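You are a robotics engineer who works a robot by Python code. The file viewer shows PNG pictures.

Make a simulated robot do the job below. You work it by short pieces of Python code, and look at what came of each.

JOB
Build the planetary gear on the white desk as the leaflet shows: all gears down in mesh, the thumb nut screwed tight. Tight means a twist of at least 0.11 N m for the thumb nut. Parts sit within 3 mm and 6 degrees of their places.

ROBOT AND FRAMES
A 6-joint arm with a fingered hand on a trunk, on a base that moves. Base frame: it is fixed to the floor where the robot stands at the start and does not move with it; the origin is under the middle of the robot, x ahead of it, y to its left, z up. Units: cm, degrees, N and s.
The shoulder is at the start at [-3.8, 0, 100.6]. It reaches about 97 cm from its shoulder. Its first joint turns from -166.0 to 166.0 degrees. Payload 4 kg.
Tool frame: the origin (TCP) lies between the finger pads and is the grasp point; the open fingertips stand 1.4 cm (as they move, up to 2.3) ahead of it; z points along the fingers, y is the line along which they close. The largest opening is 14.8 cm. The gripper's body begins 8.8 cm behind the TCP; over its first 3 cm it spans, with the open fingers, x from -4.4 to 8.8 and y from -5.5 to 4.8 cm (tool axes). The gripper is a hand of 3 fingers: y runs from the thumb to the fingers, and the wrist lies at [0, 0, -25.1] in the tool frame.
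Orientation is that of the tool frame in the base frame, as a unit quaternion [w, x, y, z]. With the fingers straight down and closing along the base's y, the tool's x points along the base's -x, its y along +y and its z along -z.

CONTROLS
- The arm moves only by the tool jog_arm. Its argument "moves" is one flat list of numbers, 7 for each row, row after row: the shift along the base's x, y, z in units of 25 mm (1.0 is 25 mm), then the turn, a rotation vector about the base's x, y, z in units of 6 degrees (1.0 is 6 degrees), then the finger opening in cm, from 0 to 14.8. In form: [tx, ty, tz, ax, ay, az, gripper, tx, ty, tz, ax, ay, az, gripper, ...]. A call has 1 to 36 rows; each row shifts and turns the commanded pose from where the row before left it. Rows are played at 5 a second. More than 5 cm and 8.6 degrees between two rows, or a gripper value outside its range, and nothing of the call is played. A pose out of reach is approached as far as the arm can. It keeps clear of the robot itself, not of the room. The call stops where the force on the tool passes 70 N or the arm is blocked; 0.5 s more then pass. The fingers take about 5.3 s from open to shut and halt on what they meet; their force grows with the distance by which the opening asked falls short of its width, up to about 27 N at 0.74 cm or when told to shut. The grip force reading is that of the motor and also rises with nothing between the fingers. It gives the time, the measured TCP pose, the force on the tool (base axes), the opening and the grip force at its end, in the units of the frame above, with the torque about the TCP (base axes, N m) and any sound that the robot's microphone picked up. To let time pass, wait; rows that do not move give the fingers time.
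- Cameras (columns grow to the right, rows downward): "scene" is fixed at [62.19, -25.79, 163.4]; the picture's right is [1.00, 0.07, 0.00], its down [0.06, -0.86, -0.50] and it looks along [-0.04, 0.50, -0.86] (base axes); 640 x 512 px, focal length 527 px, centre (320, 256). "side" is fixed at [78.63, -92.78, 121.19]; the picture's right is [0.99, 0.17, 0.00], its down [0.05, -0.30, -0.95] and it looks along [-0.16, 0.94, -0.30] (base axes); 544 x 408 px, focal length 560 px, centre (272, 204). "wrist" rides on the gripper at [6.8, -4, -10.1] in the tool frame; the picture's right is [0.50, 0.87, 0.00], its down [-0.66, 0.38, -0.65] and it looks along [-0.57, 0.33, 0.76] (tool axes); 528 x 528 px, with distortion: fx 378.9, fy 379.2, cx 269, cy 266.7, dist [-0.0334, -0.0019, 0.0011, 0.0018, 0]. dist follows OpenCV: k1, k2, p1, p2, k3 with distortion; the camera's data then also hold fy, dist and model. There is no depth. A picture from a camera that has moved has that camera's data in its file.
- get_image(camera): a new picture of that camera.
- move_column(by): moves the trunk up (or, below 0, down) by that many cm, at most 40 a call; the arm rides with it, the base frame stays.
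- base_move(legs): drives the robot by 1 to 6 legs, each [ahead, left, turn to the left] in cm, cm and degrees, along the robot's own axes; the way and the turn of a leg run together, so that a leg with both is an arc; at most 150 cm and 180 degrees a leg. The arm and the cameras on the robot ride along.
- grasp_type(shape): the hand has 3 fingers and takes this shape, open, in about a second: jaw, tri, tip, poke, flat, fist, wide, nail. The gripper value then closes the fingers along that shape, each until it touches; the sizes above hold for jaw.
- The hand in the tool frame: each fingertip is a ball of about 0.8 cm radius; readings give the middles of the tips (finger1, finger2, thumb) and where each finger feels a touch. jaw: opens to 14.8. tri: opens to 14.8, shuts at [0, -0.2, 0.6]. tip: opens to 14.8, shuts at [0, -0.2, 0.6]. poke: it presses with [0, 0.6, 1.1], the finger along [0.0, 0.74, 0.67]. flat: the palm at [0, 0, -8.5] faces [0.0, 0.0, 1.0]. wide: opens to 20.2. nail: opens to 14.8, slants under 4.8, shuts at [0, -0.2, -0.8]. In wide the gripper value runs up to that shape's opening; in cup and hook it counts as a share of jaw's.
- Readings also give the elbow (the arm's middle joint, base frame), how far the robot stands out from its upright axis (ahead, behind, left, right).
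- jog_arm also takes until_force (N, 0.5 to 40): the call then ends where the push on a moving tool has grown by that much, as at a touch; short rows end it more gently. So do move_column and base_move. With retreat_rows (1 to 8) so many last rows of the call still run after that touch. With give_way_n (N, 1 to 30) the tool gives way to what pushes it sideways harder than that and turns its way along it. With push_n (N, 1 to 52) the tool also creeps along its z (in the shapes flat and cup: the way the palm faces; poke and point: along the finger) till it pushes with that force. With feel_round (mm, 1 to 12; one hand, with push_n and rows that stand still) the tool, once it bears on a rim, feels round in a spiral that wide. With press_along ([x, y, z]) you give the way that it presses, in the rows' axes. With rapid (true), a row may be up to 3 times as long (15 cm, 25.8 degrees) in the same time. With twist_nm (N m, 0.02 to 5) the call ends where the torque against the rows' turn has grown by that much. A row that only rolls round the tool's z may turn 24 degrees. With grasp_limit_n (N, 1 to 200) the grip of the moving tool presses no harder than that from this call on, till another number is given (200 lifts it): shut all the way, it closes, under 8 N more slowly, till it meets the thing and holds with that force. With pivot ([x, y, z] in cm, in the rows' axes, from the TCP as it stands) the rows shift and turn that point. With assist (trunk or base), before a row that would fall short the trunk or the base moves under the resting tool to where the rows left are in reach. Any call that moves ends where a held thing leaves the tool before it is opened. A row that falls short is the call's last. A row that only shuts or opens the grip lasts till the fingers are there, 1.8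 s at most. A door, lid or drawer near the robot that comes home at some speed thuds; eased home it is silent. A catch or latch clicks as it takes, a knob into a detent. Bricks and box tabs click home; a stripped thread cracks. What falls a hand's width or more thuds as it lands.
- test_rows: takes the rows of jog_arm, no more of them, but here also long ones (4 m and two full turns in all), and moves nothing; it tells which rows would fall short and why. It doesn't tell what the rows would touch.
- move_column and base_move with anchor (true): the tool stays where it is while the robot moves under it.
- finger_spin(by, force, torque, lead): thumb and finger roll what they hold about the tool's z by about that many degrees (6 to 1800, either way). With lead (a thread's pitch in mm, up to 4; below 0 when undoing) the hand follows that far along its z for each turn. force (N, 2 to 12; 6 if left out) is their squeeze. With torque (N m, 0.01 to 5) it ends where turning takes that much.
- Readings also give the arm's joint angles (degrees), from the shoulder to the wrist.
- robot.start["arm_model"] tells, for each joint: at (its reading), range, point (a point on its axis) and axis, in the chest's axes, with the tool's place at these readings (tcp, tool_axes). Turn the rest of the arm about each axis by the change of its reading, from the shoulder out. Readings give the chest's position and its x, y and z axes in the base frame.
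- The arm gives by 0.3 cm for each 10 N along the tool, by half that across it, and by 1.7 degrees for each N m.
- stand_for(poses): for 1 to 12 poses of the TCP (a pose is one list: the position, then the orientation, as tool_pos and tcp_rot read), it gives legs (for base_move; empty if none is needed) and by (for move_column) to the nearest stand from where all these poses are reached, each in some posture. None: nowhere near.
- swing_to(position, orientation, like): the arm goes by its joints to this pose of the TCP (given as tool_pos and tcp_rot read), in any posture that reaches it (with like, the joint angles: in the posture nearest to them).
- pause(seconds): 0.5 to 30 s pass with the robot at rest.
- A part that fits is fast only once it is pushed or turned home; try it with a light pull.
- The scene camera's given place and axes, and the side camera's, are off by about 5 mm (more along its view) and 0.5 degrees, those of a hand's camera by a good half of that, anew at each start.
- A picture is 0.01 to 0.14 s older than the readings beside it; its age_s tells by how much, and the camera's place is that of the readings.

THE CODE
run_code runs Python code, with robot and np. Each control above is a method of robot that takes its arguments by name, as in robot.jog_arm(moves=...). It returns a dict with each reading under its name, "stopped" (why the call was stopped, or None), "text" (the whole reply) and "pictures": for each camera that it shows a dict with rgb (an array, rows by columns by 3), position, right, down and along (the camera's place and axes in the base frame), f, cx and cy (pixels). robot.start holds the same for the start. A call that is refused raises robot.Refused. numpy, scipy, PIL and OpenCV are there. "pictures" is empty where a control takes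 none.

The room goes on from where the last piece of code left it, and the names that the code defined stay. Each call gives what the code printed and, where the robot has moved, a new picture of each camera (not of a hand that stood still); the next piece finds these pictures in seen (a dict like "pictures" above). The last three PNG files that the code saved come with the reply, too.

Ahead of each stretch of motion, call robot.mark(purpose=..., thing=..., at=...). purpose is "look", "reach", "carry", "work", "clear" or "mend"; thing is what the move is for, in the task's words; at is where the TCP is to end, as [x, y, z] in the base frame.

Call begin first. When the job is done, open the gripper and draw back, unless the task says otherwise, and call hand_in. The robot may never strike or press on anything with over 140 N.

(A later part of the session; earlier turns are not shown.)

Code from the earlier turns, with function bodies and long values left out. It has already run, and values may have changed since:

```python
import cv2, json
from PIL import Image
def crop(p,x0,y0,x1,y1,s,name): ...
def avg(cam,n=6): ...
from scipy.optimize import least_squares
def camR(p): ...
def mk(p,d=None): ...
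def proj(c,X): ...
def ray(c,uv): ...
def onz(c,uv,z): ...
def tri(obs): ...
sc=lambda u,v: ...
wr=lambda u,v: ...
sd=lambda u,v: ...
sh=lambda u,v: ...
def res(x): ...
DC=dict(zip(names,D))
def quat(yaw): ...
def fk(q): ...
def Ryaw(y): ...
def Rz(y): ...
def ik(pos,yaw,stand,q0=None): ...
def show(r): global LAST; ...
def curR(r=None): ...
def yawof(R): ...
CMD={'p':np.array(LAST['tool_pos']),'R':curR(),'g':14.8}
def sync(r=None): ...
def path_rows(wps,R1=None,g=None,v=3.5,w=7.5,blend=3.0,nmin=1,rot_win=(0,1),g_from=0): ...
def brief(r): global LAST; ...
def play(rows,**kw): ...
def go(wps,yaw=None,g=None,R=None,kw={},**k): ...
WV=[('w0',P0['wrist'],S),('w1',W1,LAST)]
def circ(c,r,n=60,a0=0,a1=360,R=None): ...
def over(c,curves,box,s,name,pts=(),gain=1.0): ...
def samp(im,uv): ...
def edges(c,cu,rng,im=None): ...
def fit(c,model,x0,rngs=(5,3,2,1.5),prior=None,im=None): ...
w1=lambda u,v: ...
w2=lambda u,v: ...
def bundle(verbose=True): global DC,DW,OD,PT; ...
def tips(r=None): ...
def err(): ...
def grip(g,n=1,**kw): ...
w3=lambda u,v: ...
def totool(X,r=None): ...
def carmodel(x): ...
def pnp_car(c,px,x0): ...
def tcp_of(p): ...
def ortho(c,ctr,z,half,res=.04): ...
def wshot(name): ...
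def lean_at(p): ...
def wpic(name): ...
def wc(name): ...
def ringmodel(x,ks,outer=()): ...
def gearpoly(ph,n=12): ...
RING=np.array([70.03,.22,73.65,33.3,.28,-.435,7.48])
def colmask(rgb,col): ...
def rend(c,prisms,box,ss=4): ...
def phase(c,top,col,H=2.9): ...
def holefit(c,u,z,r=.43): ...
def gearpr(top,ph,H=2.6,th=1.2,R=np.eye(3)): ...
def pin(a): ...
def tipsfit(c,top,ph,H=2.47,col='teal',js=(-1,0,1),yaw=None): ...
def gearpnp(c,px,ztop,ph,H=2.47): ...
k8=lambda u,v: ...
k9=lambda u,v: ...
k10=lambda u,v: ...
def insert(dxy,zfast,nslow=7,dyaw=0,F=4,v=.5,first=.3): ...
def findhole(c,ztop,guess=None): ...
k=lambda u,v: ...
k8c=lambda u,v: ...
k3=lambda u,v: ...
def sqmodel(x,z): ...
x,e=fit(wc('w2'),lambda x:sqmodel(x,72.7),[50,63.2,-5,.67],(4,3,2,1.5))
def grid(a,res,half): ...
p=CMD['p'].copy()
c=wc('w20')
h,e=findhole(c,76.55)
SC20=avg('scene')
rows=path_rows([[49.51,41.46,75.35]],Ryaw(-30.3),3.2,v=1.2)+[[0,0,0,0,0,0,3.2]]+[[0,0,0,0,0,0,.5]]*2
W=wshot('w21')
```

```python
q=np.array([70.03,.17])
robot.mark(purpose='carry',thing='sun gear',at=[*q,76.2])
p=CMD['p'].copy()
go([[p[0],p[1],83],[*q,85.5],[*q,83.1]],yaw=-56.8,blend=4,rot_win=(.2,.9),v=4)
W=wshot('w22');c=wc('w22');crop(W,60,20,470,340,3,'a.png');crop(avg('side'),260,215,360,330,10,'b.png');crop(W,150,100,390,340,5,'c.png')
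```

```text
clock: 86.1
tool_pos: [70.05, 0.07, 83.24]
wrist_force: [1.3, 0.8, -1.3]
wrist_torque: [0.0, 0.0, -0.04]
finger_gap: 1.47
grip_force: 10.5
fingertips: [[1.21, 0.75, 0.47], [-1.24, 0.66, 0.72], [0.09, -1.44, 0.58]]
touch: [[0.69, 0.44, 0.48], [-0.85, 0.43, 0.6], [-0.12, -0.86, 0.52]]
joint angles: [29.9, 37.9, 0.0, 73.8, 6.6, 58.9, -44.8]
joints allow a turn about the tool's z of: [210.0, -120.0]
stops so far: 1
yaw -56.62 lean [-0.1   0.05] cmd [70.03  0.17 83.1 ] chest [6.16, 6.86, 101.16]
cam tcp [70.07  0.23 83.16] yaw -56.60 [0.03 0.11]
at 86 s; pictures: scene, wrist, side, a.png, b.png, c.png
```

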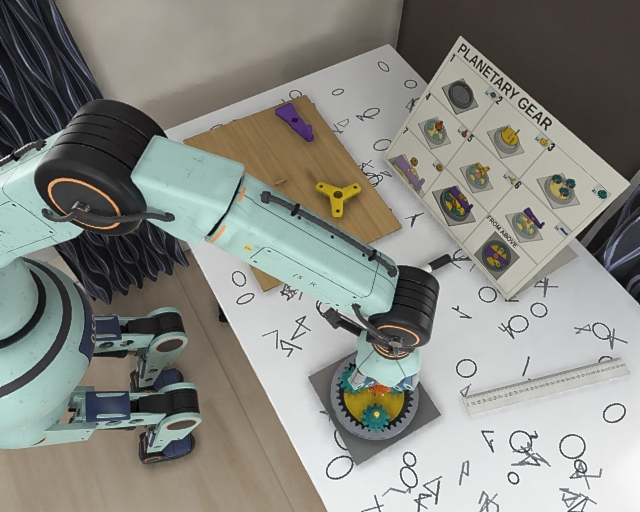

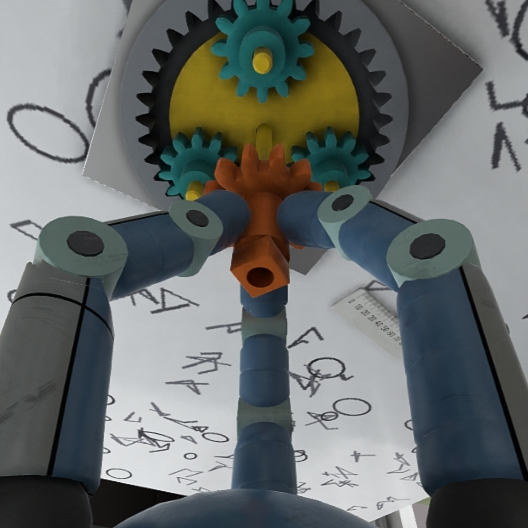

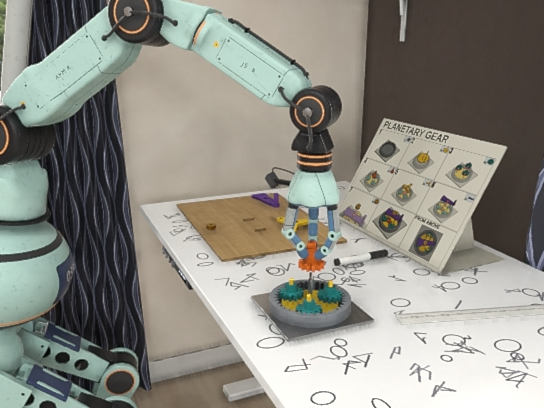

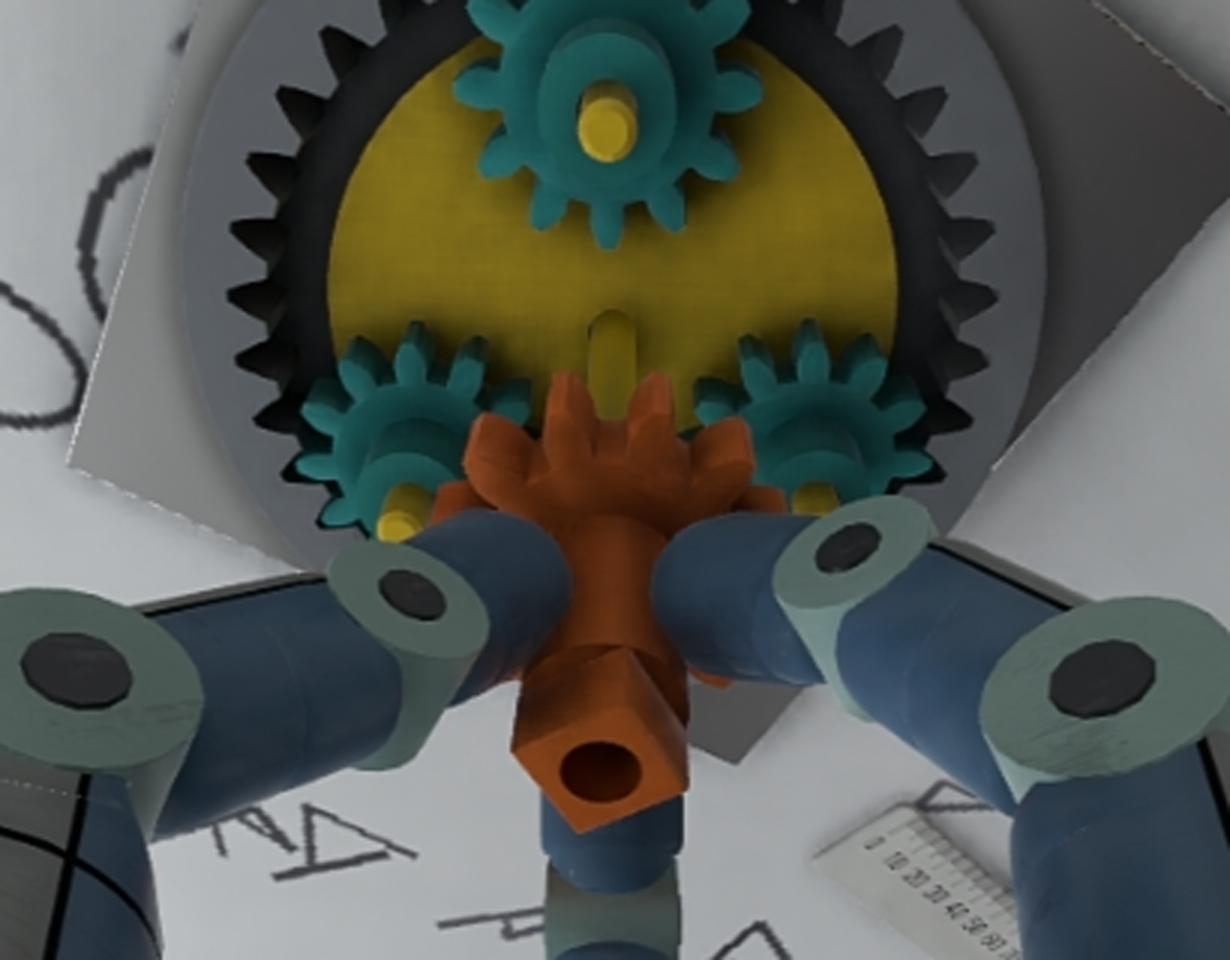

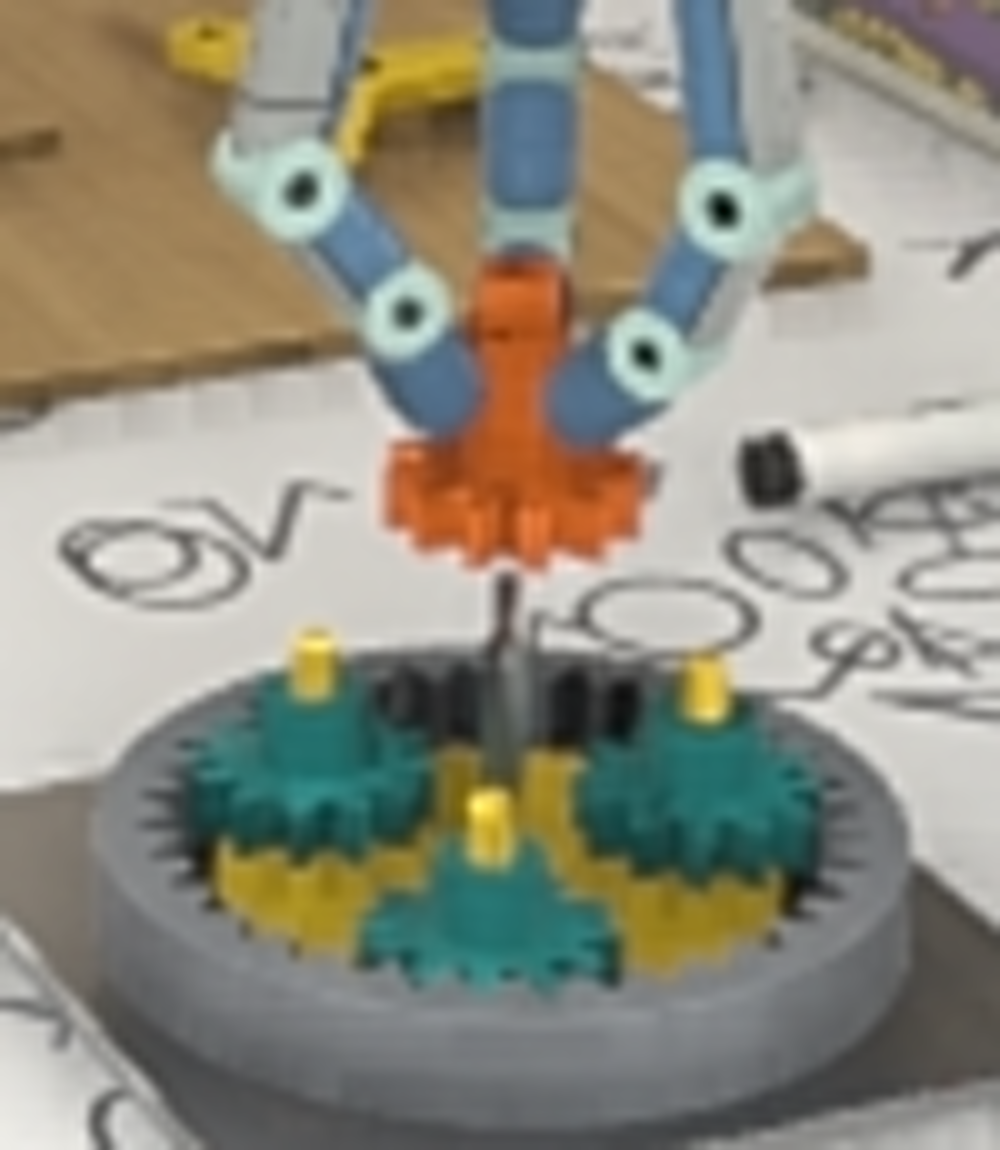

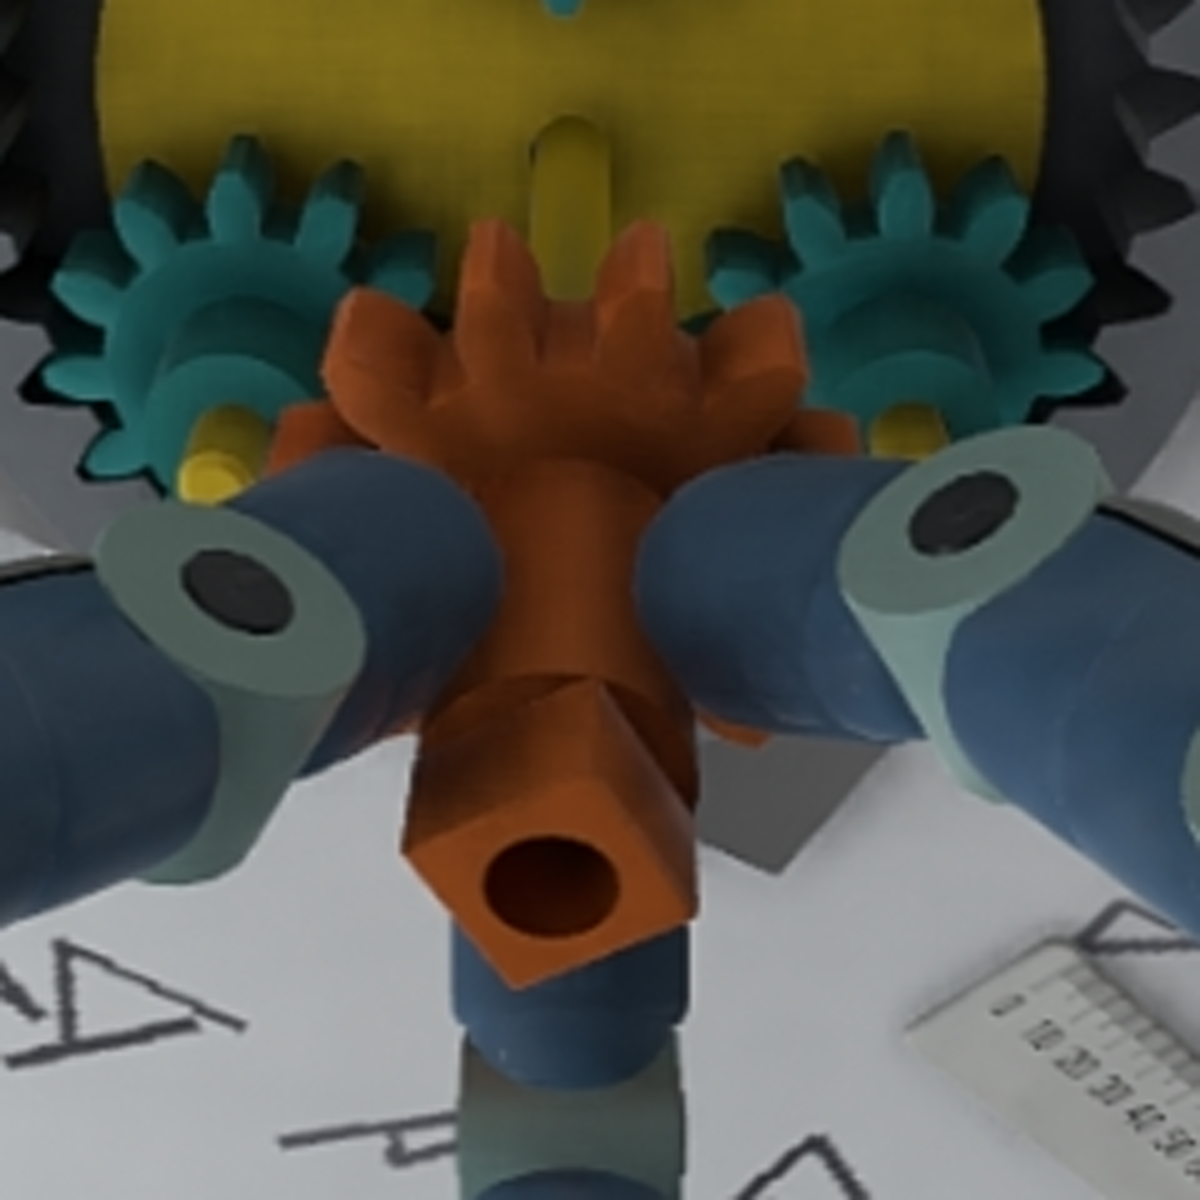

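```python
def sunpnp(c,px,ztop,ph,H=4.78):
    top=onz(c,px[0],ztop);B=onz(c,np.array(px[1:]),ztop-H)
    f=lambda x:(np.array([x[:2]+(Rz(x[2]+180+d)@[2.45,0,0])[:2] for d in(45,15,-15,-45)])-B[:,:2]).ravel()
    a=least_squares(f,[*top[:2],ph]);return top,a.x,'span %.3f'%np.linalg.norm(B[0]-B[3])
ka=lambda u,v:(150+u/5,70+v/5);kb=lambda u,v:(150+u/5,100+v/5);kc=lambda u,v:(60+u/3,20+v/3)
print(sunpnp(wc('w20'),[ka(552,752),ka(374,287),ka(492,218),ka(629,217),ka(747,287)],76.55,0))
print(sunpnp(wc('w21'),[kb(555,886),kb(353,296),kb(485,222),kb(646,219),kb(786,295)],76.55,0))
print(sunpnp(c,[kb(551,887),kb(350,292),kb(486,219),kb(652,222),kb(788,298)],84.3,-27))
ks=list(range(3,10))+list(range(15,22));x,e=fit(c,lambda x:ringmodel([*x,*RING[4:]],ks,[]),RING[:4],(5,3,2,1.5));print(x,e)
for u,z in((kc(606,131),2.45),(kb(208,486),2.45),(kc(607,249),0)):
    p=onz(c,u,x[2]+z);d=p-x[:3];print(p,np.hypot(*d[:2]),np.degrees(np.arctan2(d[1],d[0])))
print('shaft foot',onz(c,kb(571,116),x[2]-1.05)+Rz(-27)@[.4,0,0])
print(fit(c,lambda x:sqmodel(x,84.3),[70.03,.17,3,.66],(4,3,2,1.5)))
```

```text
(array([49.5 , 41.53, 76.55]), array([49.57, 41.55,  0.01]), 'span 3.256')
(array([49.79, 41.37, 76.55]), array([49.8 , 41.43,  0.09]), 'span 3.299')
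(array([70.24, -0.05, 84.3 ]), array([ 70.27,  -0.03, -27.55]), 'span 3.336')
[70.18 -0.02 73.56 33.25] 0.10145728304948948
[66.38  1.84 76.01] 4.230785283555298 153.8068365795398
[70.32 -4.27 76.01] 4.24687758965152 -88.1015654025312
[68.44  0.76 73.56] 1.902718280815714 155.814610190526
shaft foot [70.07  0.01 72.51]
(array([70.04,  0.24, -7.44,  0.67]), np.float64(0.6724664566703451))
at 86 s; pictures: none, as the robot has not moved
```

```python
def teeth(x,z,ks):
    r=np.array([1.9,1.97,2.1,2.22,2.34]);w=np.array([.26,.265,.25,.21,.15]);L=[]
    for k in ks:
        for s_ in(1,-1):L.append(np.array([x[0],x[1],z])+np.stack([r,s_*(w+x[3]),0*r],1)@Rz(x[2]+30*k).T)
    return L
xr,e=fit(c,lambda x:ringmodel([x[0],x[1],73.66,x[2],*RING[4:]],ks,[]),[70.1,0,33.3],(4,3,2,1.5));print(xr,e)
cur=[]
for a,kk in((153.3,[7,8,9,10,11,12,1]),(273.3,[3,4,5,6,7,8]),(33.3,[1,2,3,4,5])):
    p0=xr[:2]+(Rz(a)@[4.2,0,0])[:2]
    y,e=fit(c,lambda y:teeth(y,73.7,kk),[*p0,33.3,0],(3,2,1.5));cur.append(np.concatenate(teeth(y,73.7,kk)))
    t=y[:2]+(Rz(y[2]+a-33.3+180)@[2.1,0,0])[:2]-xr[:2]
    print(a,y,e,'needed sun gap %.1f'%(np.degrees(np.arctan2(t[1],t[0]))%30))
over(c,cur,(140,0,390,220),5,'a.png',gain=1.4)
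cs=mk(SC20,DC['scene']);xs,e=fit(cs,lambda x:ringmodel([x[0],x[1],73.66,x[2],*RING[4:]],[k for k in range(36) if k%12 not in(11,0,1)],[]),[70,.3,33.3],(2,1.5,1.5));print(xs,e)
for a in(153.3,273.3,33.3):
    p0=xs[:2]+(Rz(a)@[4.2,0,0])[:2];th=np.arange(0,360,2.)
    v=samp(cs['rgb'].astype(float),proj(cs,circ([*p0,73.66],2.15,180)));v=v[:,1]-v[:,0]
    print(a,np.degrees(np.angle((v*np.exp(1j*12*np.radians(th))).sum()))/12%30)
```

```text
[70.15 -0.01 33.25] 0.20494605553866338
153.3 [66.32  1.87 32.55 -0.  ] 0.4291964767103946 needed sun gap 5.3
273.3 [70.36 -4.14 32.73 -0.  ] 0.34138084419109416 needed sun gap 2.9
33.3 [73.55  2.28 34.35  0.01] 0.2545882047205133 needed sun gap 3.5
[69.96  0.4  33.17] 0.10461250502804964
153.3 1.9755931335437256
273.3 3.5052937948377285
33.3 3.824148001298696
at 86 s; pictures: a.png
```

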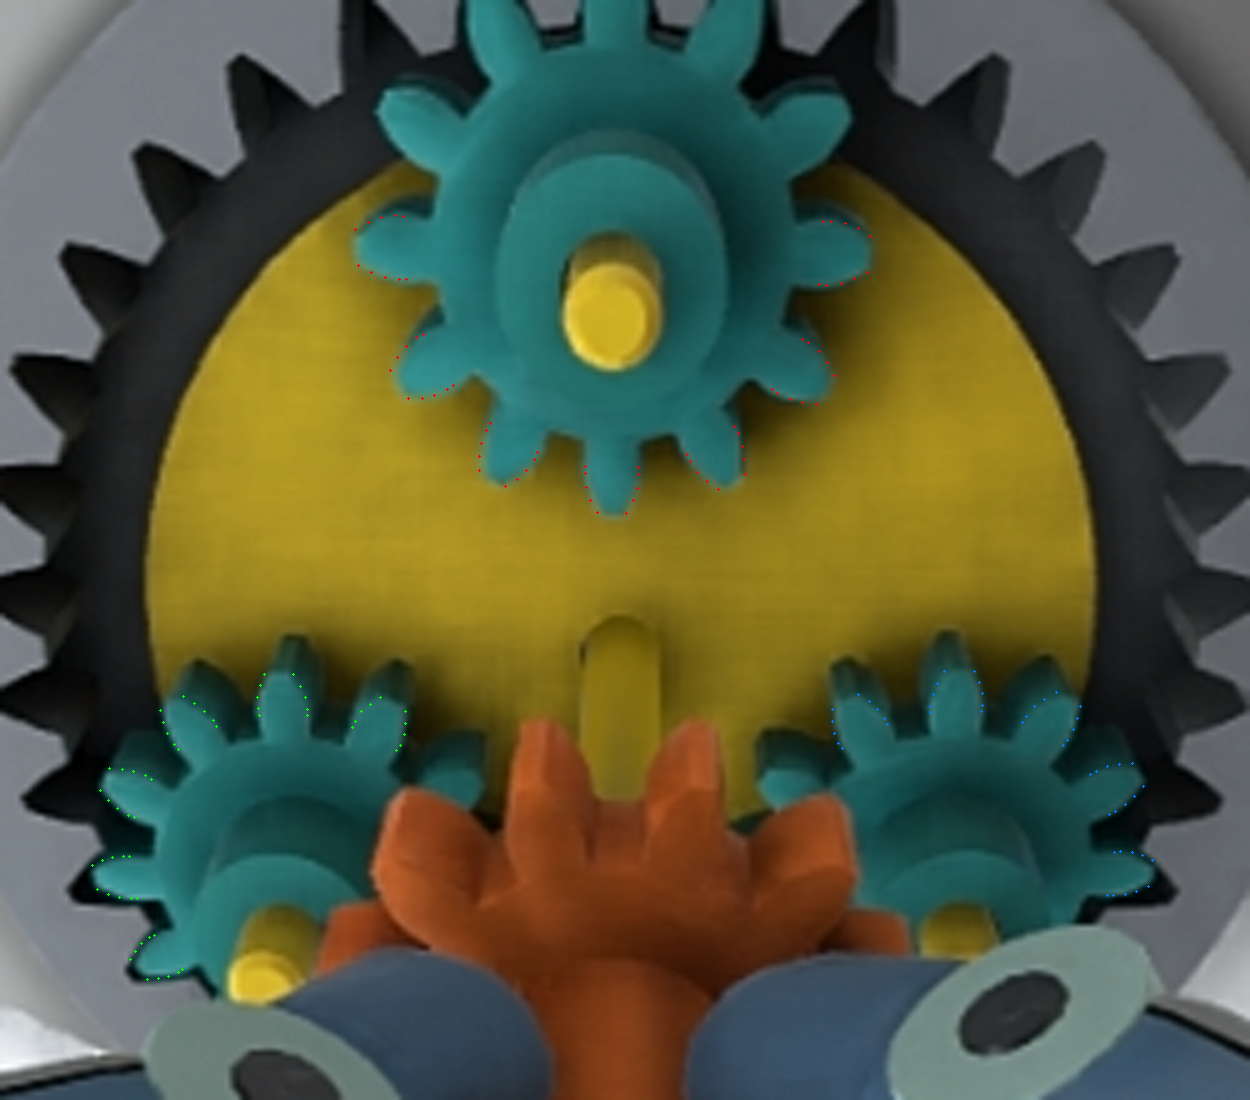

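```python
insert(np.array([-.02,0]),76.6,dyaw=1.1,nslow=5)
W=wshot('w23');crop(W,60,0,470,360,3,'a.png');crop(avg('side'),260,235,360,330,10,'b.png')
```

```text
clock: 90.4
tool_pos: [70.17, 0.27, 76.18]
wrist_force: [0.4, 0.2, 1.4]
wrist_torque: [0.01, 0.0, -0.01]
finger_gap: 1.44
grip_force: 9.7
fingertips: [[1.18, 0.73, 0.61], [-1.24, 0.66, 0.72], [0.01, -1.57, 0.62]]
touch: [[0.72, 0.39, 0.6], [-0.87, 0.37, 0.6], [-0.07, -0.99, 0.64]]
joint angles: [29.2, 43.8, 0.0, 75.1, 7.0, 51.6, -46.1]
joints allow a turn about the tool's z of: [210.0, -120.0]
stops so far: 1
stopped in row 19: the force on the tool changed by as much as was asked; the commanded pose now lies on the row's line, as far along as the tool got
yaw -55.54 lean [-0.1   0.05] cmd [70.17  0.27 76.18] chest [6.15, 6.86, 101.15]
cam tcp [70.02  0.16 76.08] yaw -55.52 [-0.03  0.1 ]
at 90 s; pictures: scene, wrist, side, a.png, b.png
```

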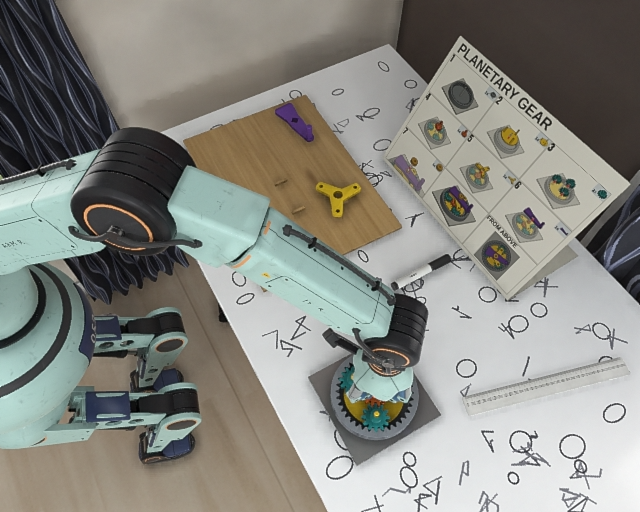

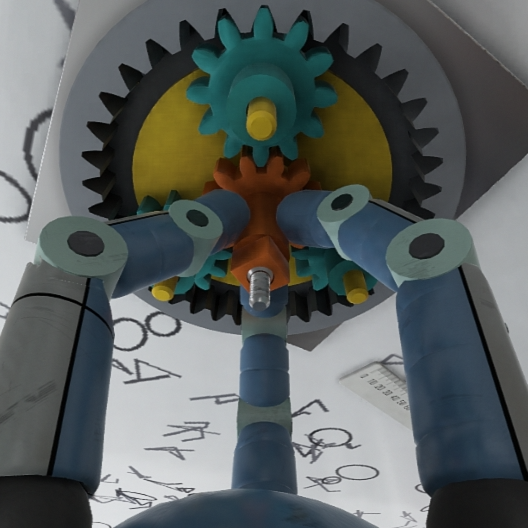

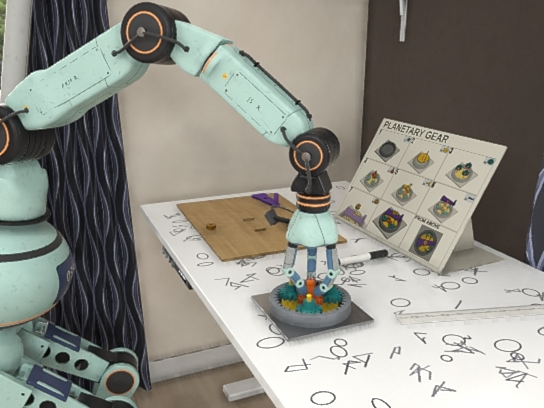

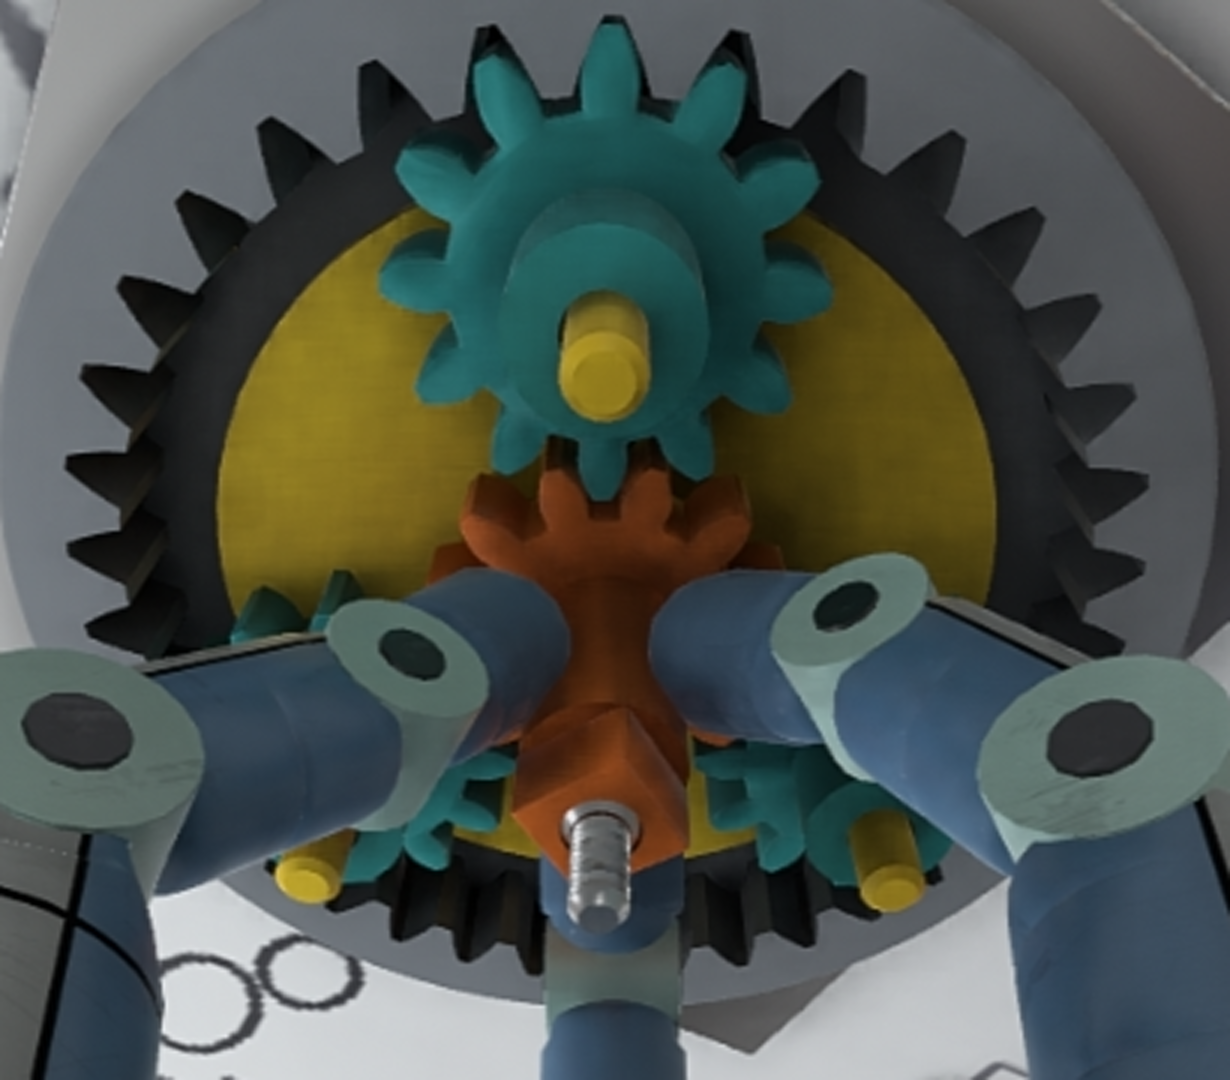

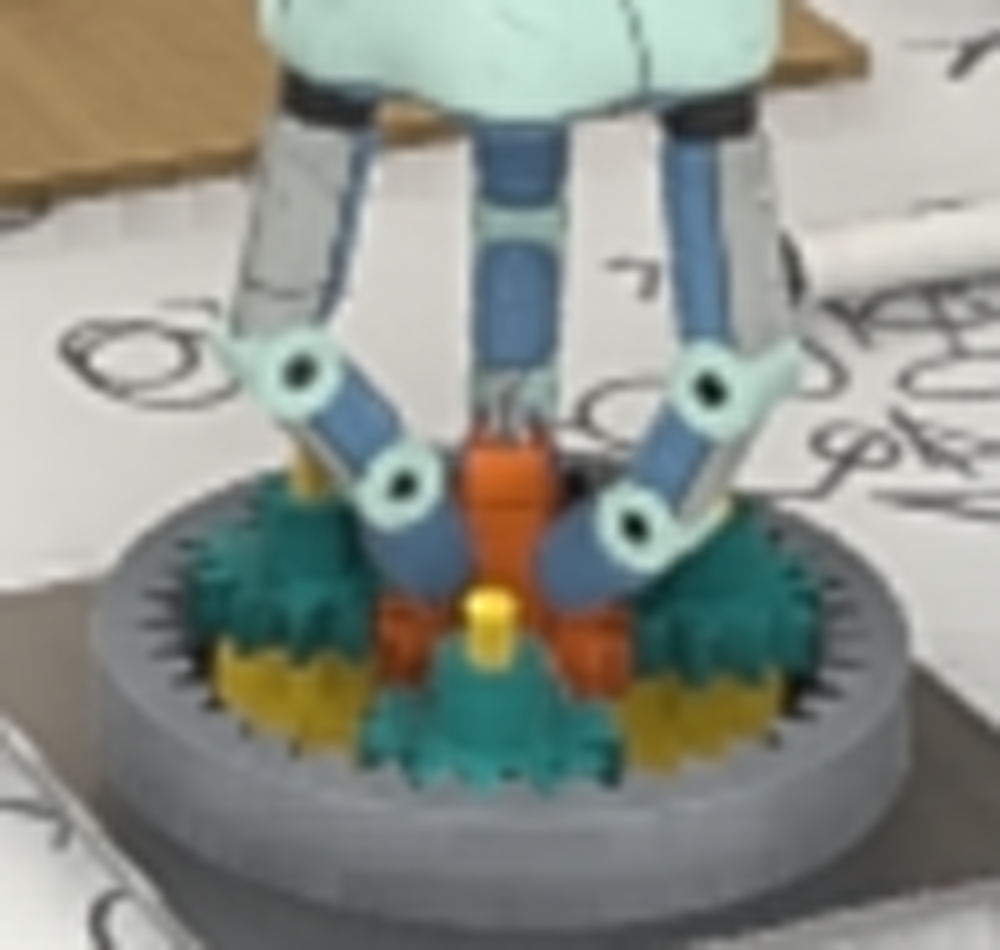

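```python
def cr(n,box,s):
    im=[w for w in WV if w[0]==n][-1][1]['rgb'];a=im[box[1]:box[3],box[0]:box[2]];return np.clip(cv2.resize(np.ascontiguousarray(a),None,fx=s,fy=s,interpolation=cv2.INTER_CUBIC)*1.35,0,255).astype(np.uint8)
Image.fromarray(np.vstack([np.hstack([cr('w9',(275,330,435,450),5),cr('w12',(155,360,315,480),5)]),np.hstack([cr('w21',(175,315,335,435),5),cr('w1',(20,200,180,320),5)])])).save('a.png')
crop(avg('side'),268,205,324,242,22,'b.png')
Image.fromarray(np.hstack([cr('w0',(165,440,245,500),9)[::-1,::-1],cr('w0',(165,395,245,455),9)[::-1,::-1]])).save('c.png')
```

```text
at 90 s; pictures: a.png, b.png, c.png
```

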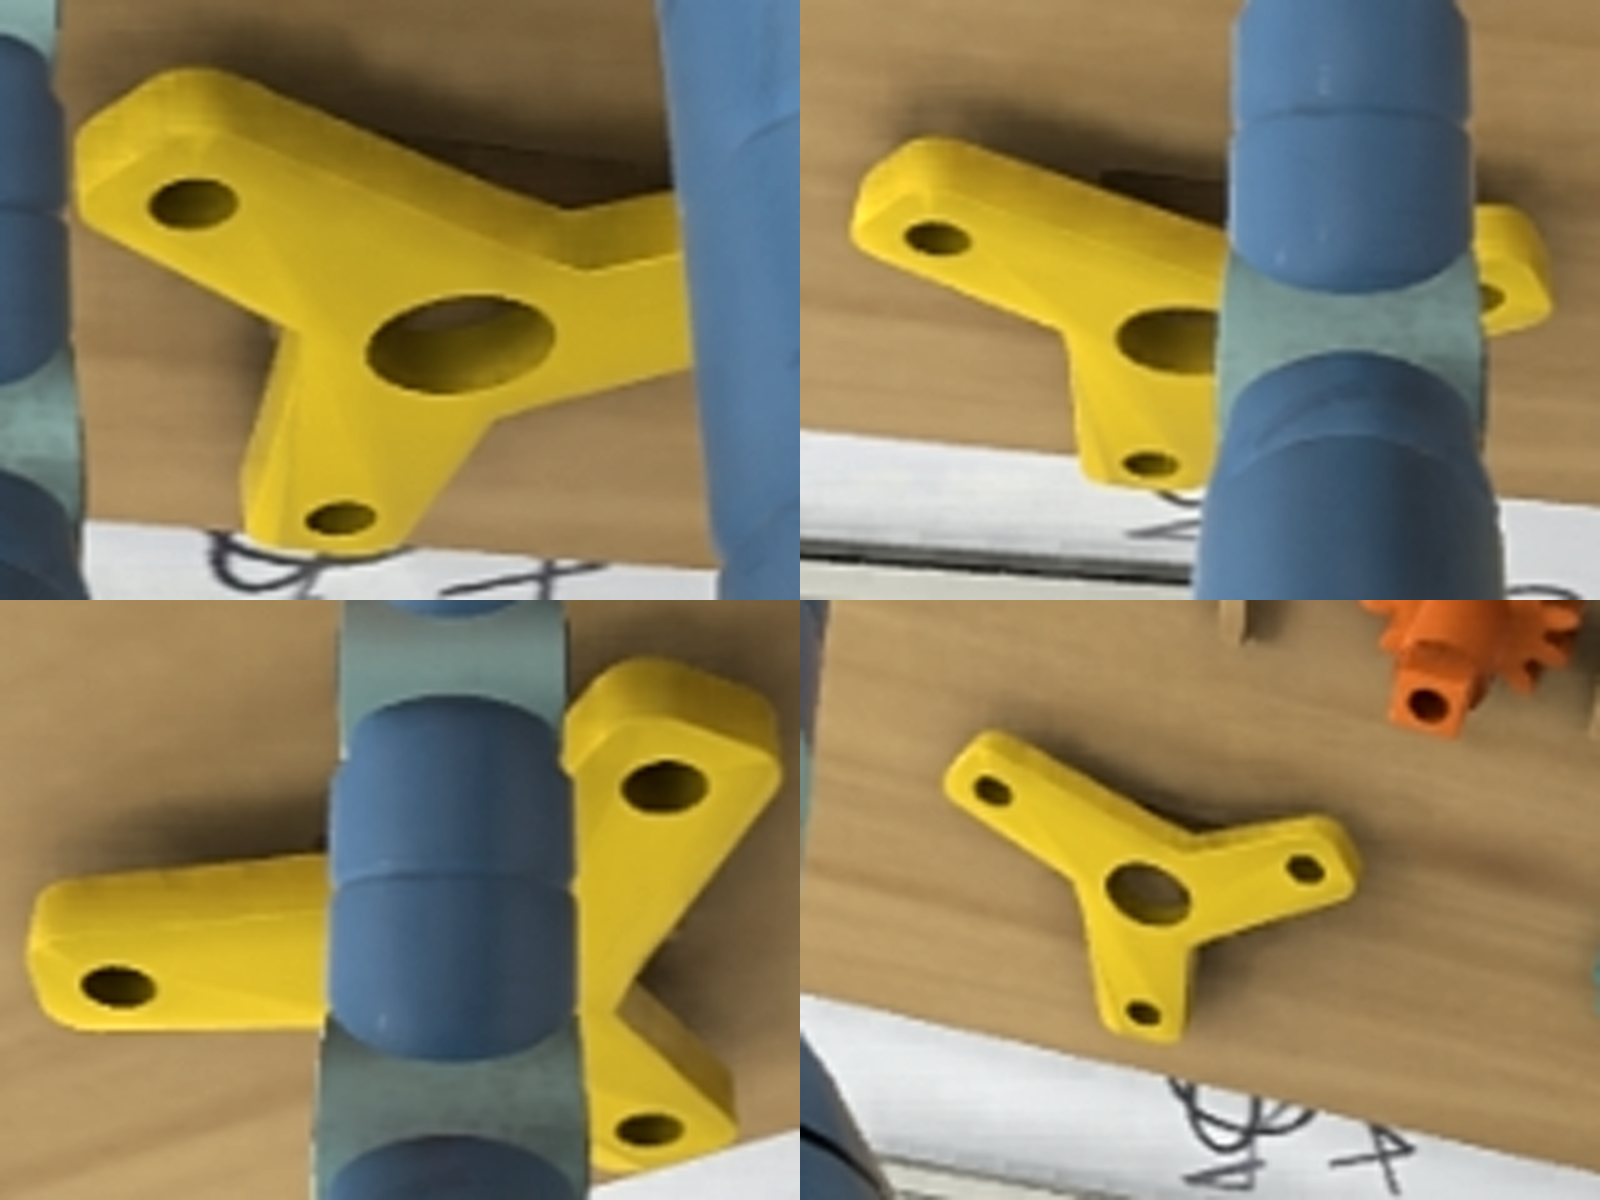

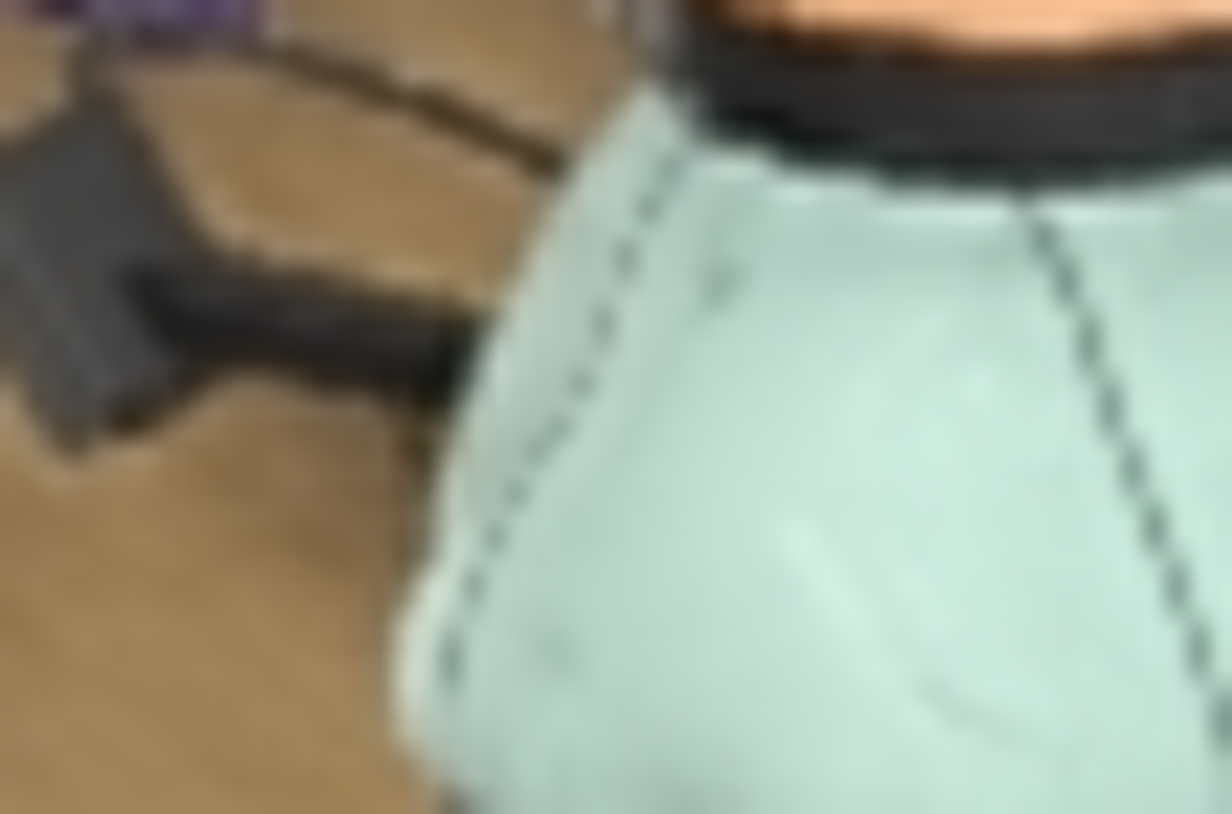

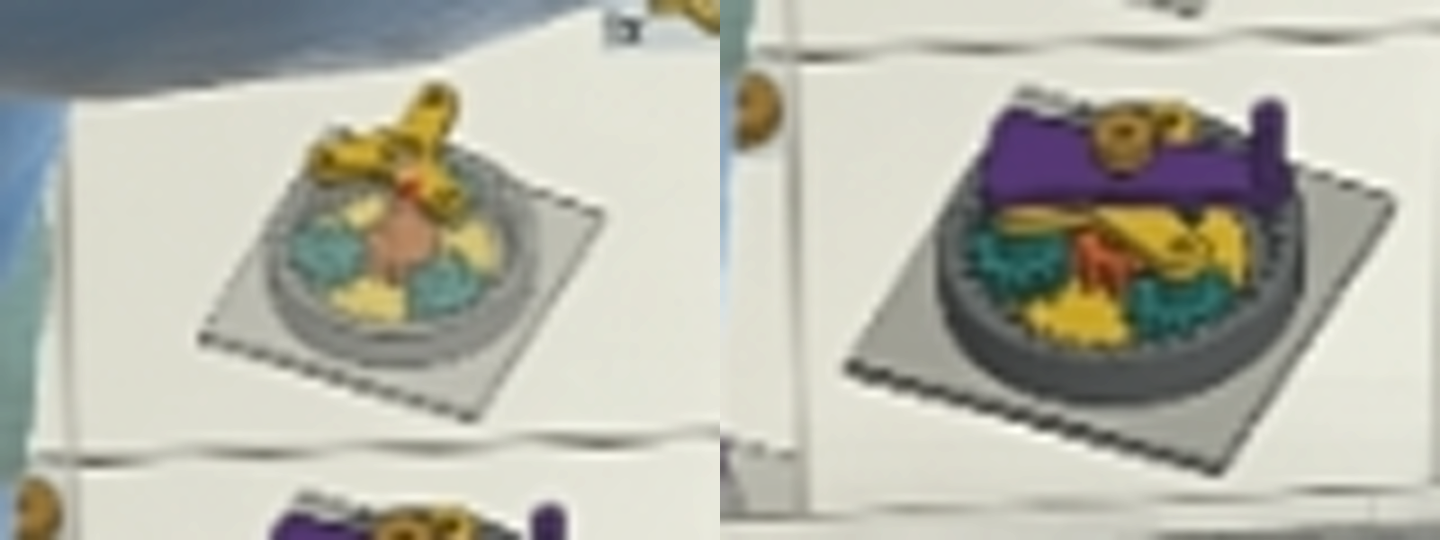

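```python
sp=np.array([61.45,41.7,0])
for n,u in(('w9',(275+400/5,330+138/5)),('w9',(275+660/5,330+160/5)),('w12',(155+300/5,360+172/5)),('w12',(155+425/5,360+178/5))):
    print(n,[(onz(wc(n),u,z)-sp)@Rz(33.3) for z in(71.76,72.5)])
print('thick',onz(wc('w9'),(275+585/5,330+270/5),73.45),[onz(wc('w9'),(275+567/5,330+212/5),z) for z in(72.45,72.55)])
for n,us in(('w9',[(275+192/5,330+203/5),(275+340/5,330+518/5),(275+461/5,330+346/5)]),('w21',[(175+119/5,315+386/5),(175+649/5,315+529/5),(175+665/5,315+186/5)])):
    print(n,onz(wc(n),np.array(us),73.45))
robot.mark(purpose='clear',thing='sun gear',at=[70,.2,81])
grip(3.2)
robot.mark(purpose='reach',thing='carrier top (spider)',at=[61.5,41.7,73.7])
p=CMD['p'].copy()
go([[p[0],p[1],83.5],[61.5,41.65,81],[61.5,41.65,75.8]],yaw=-57.5,g=5.0,blend=3.2,rot_win=(.25,.9),g_from=.2)
W=wshot('w24');c=wc('w24');crop(W,90,20,440,340,4,'a.png');SC24=avg('scene');crop(SC24,320,340,430,445,9,'b.png')
```

```text
w9 [array([-1.5 , -0.88, 71.76]), array([-2.45, -1.33, 72.5 ])]
w9 [array([-1.6 ,  2.16, 71.76]), array([-2.55,  1.52, 72.5 ])]
w12 [array([-1.45, -1.51, 71.76]), array([-2.71, -1.55, 72.5 ])]
w12 [array([-1.63,  0.26, 71.76]), array([-2.88,  0.13, 72.5 ])]
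thick [59.53 41.31 73.45] [array([59.75, 41.72, 72.45]), array([59.68, 41.58, 72.55])]
w9 [[61.52 37.42 73.45]
 [64.77 43.73 73.45]
 [61.32 41.57 73.45]]
w21 [[61.52 37.52 73.45]
 [64.89 43.86 73.45]
 [57.76 43.6  73.45]]
clock: 91.4
tool_pos: [70.16, 0.26, 76.13]
wrist_force: [0.1, 0.0, -0.6]
mean force: [0.01, -0.09, 0.88]
wrist_torque: [0.04, 0.0, 0.04]
finger_gap: 3.19
grip_force: 0.1
fingertips: [[1.99, 1.19, 0.59], [-2.12, 1.16, 0.63], [0.06, -2.38, 0.59]]
joint angles: [29.2, 43.9, 0.0, 75.1, 7.0, 51.5, -46.2]
joints allow a turn about the tool's z of: [210.0, -120.0]
stops so far: 1
yaw -55.54 lean [-0.1   0.05] cmd [70.01  0.17 76.13] chest [6.16, 6.86, 101.15]
clock: 95.8
tool_pos: [61.51, 41.62, 75.78]
wrist_force: [0.0, 0.0, 0.1]
wrist_torque: [-0.01, 0.02, -0.01]
finger_gap: 4.93
grip_force: 0.2
fingertips: [[2.83, 1.69, 0.59], [-2.8, 1.65, 0.59], [-0.01, -3.21, 0.59]]
joint angles: [-11.4, 44.2, 0.0, 72.6, -2.8, 52.3, 1.5]
joints allow a turn about the tool's z of: [170.0, -170.0]
stops so far: 1
yaw -57.13 lean [0. 0.] cmd [61.5  41.65 75.8 ] chest [6.16, 6.86, 101.16]
cam tcp [61.8  41.58 75.68] yaw -57.20 [ 0.01 -0.  ]
at 96 s; pictures: scene, wrist, side, a.png, b.png
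```

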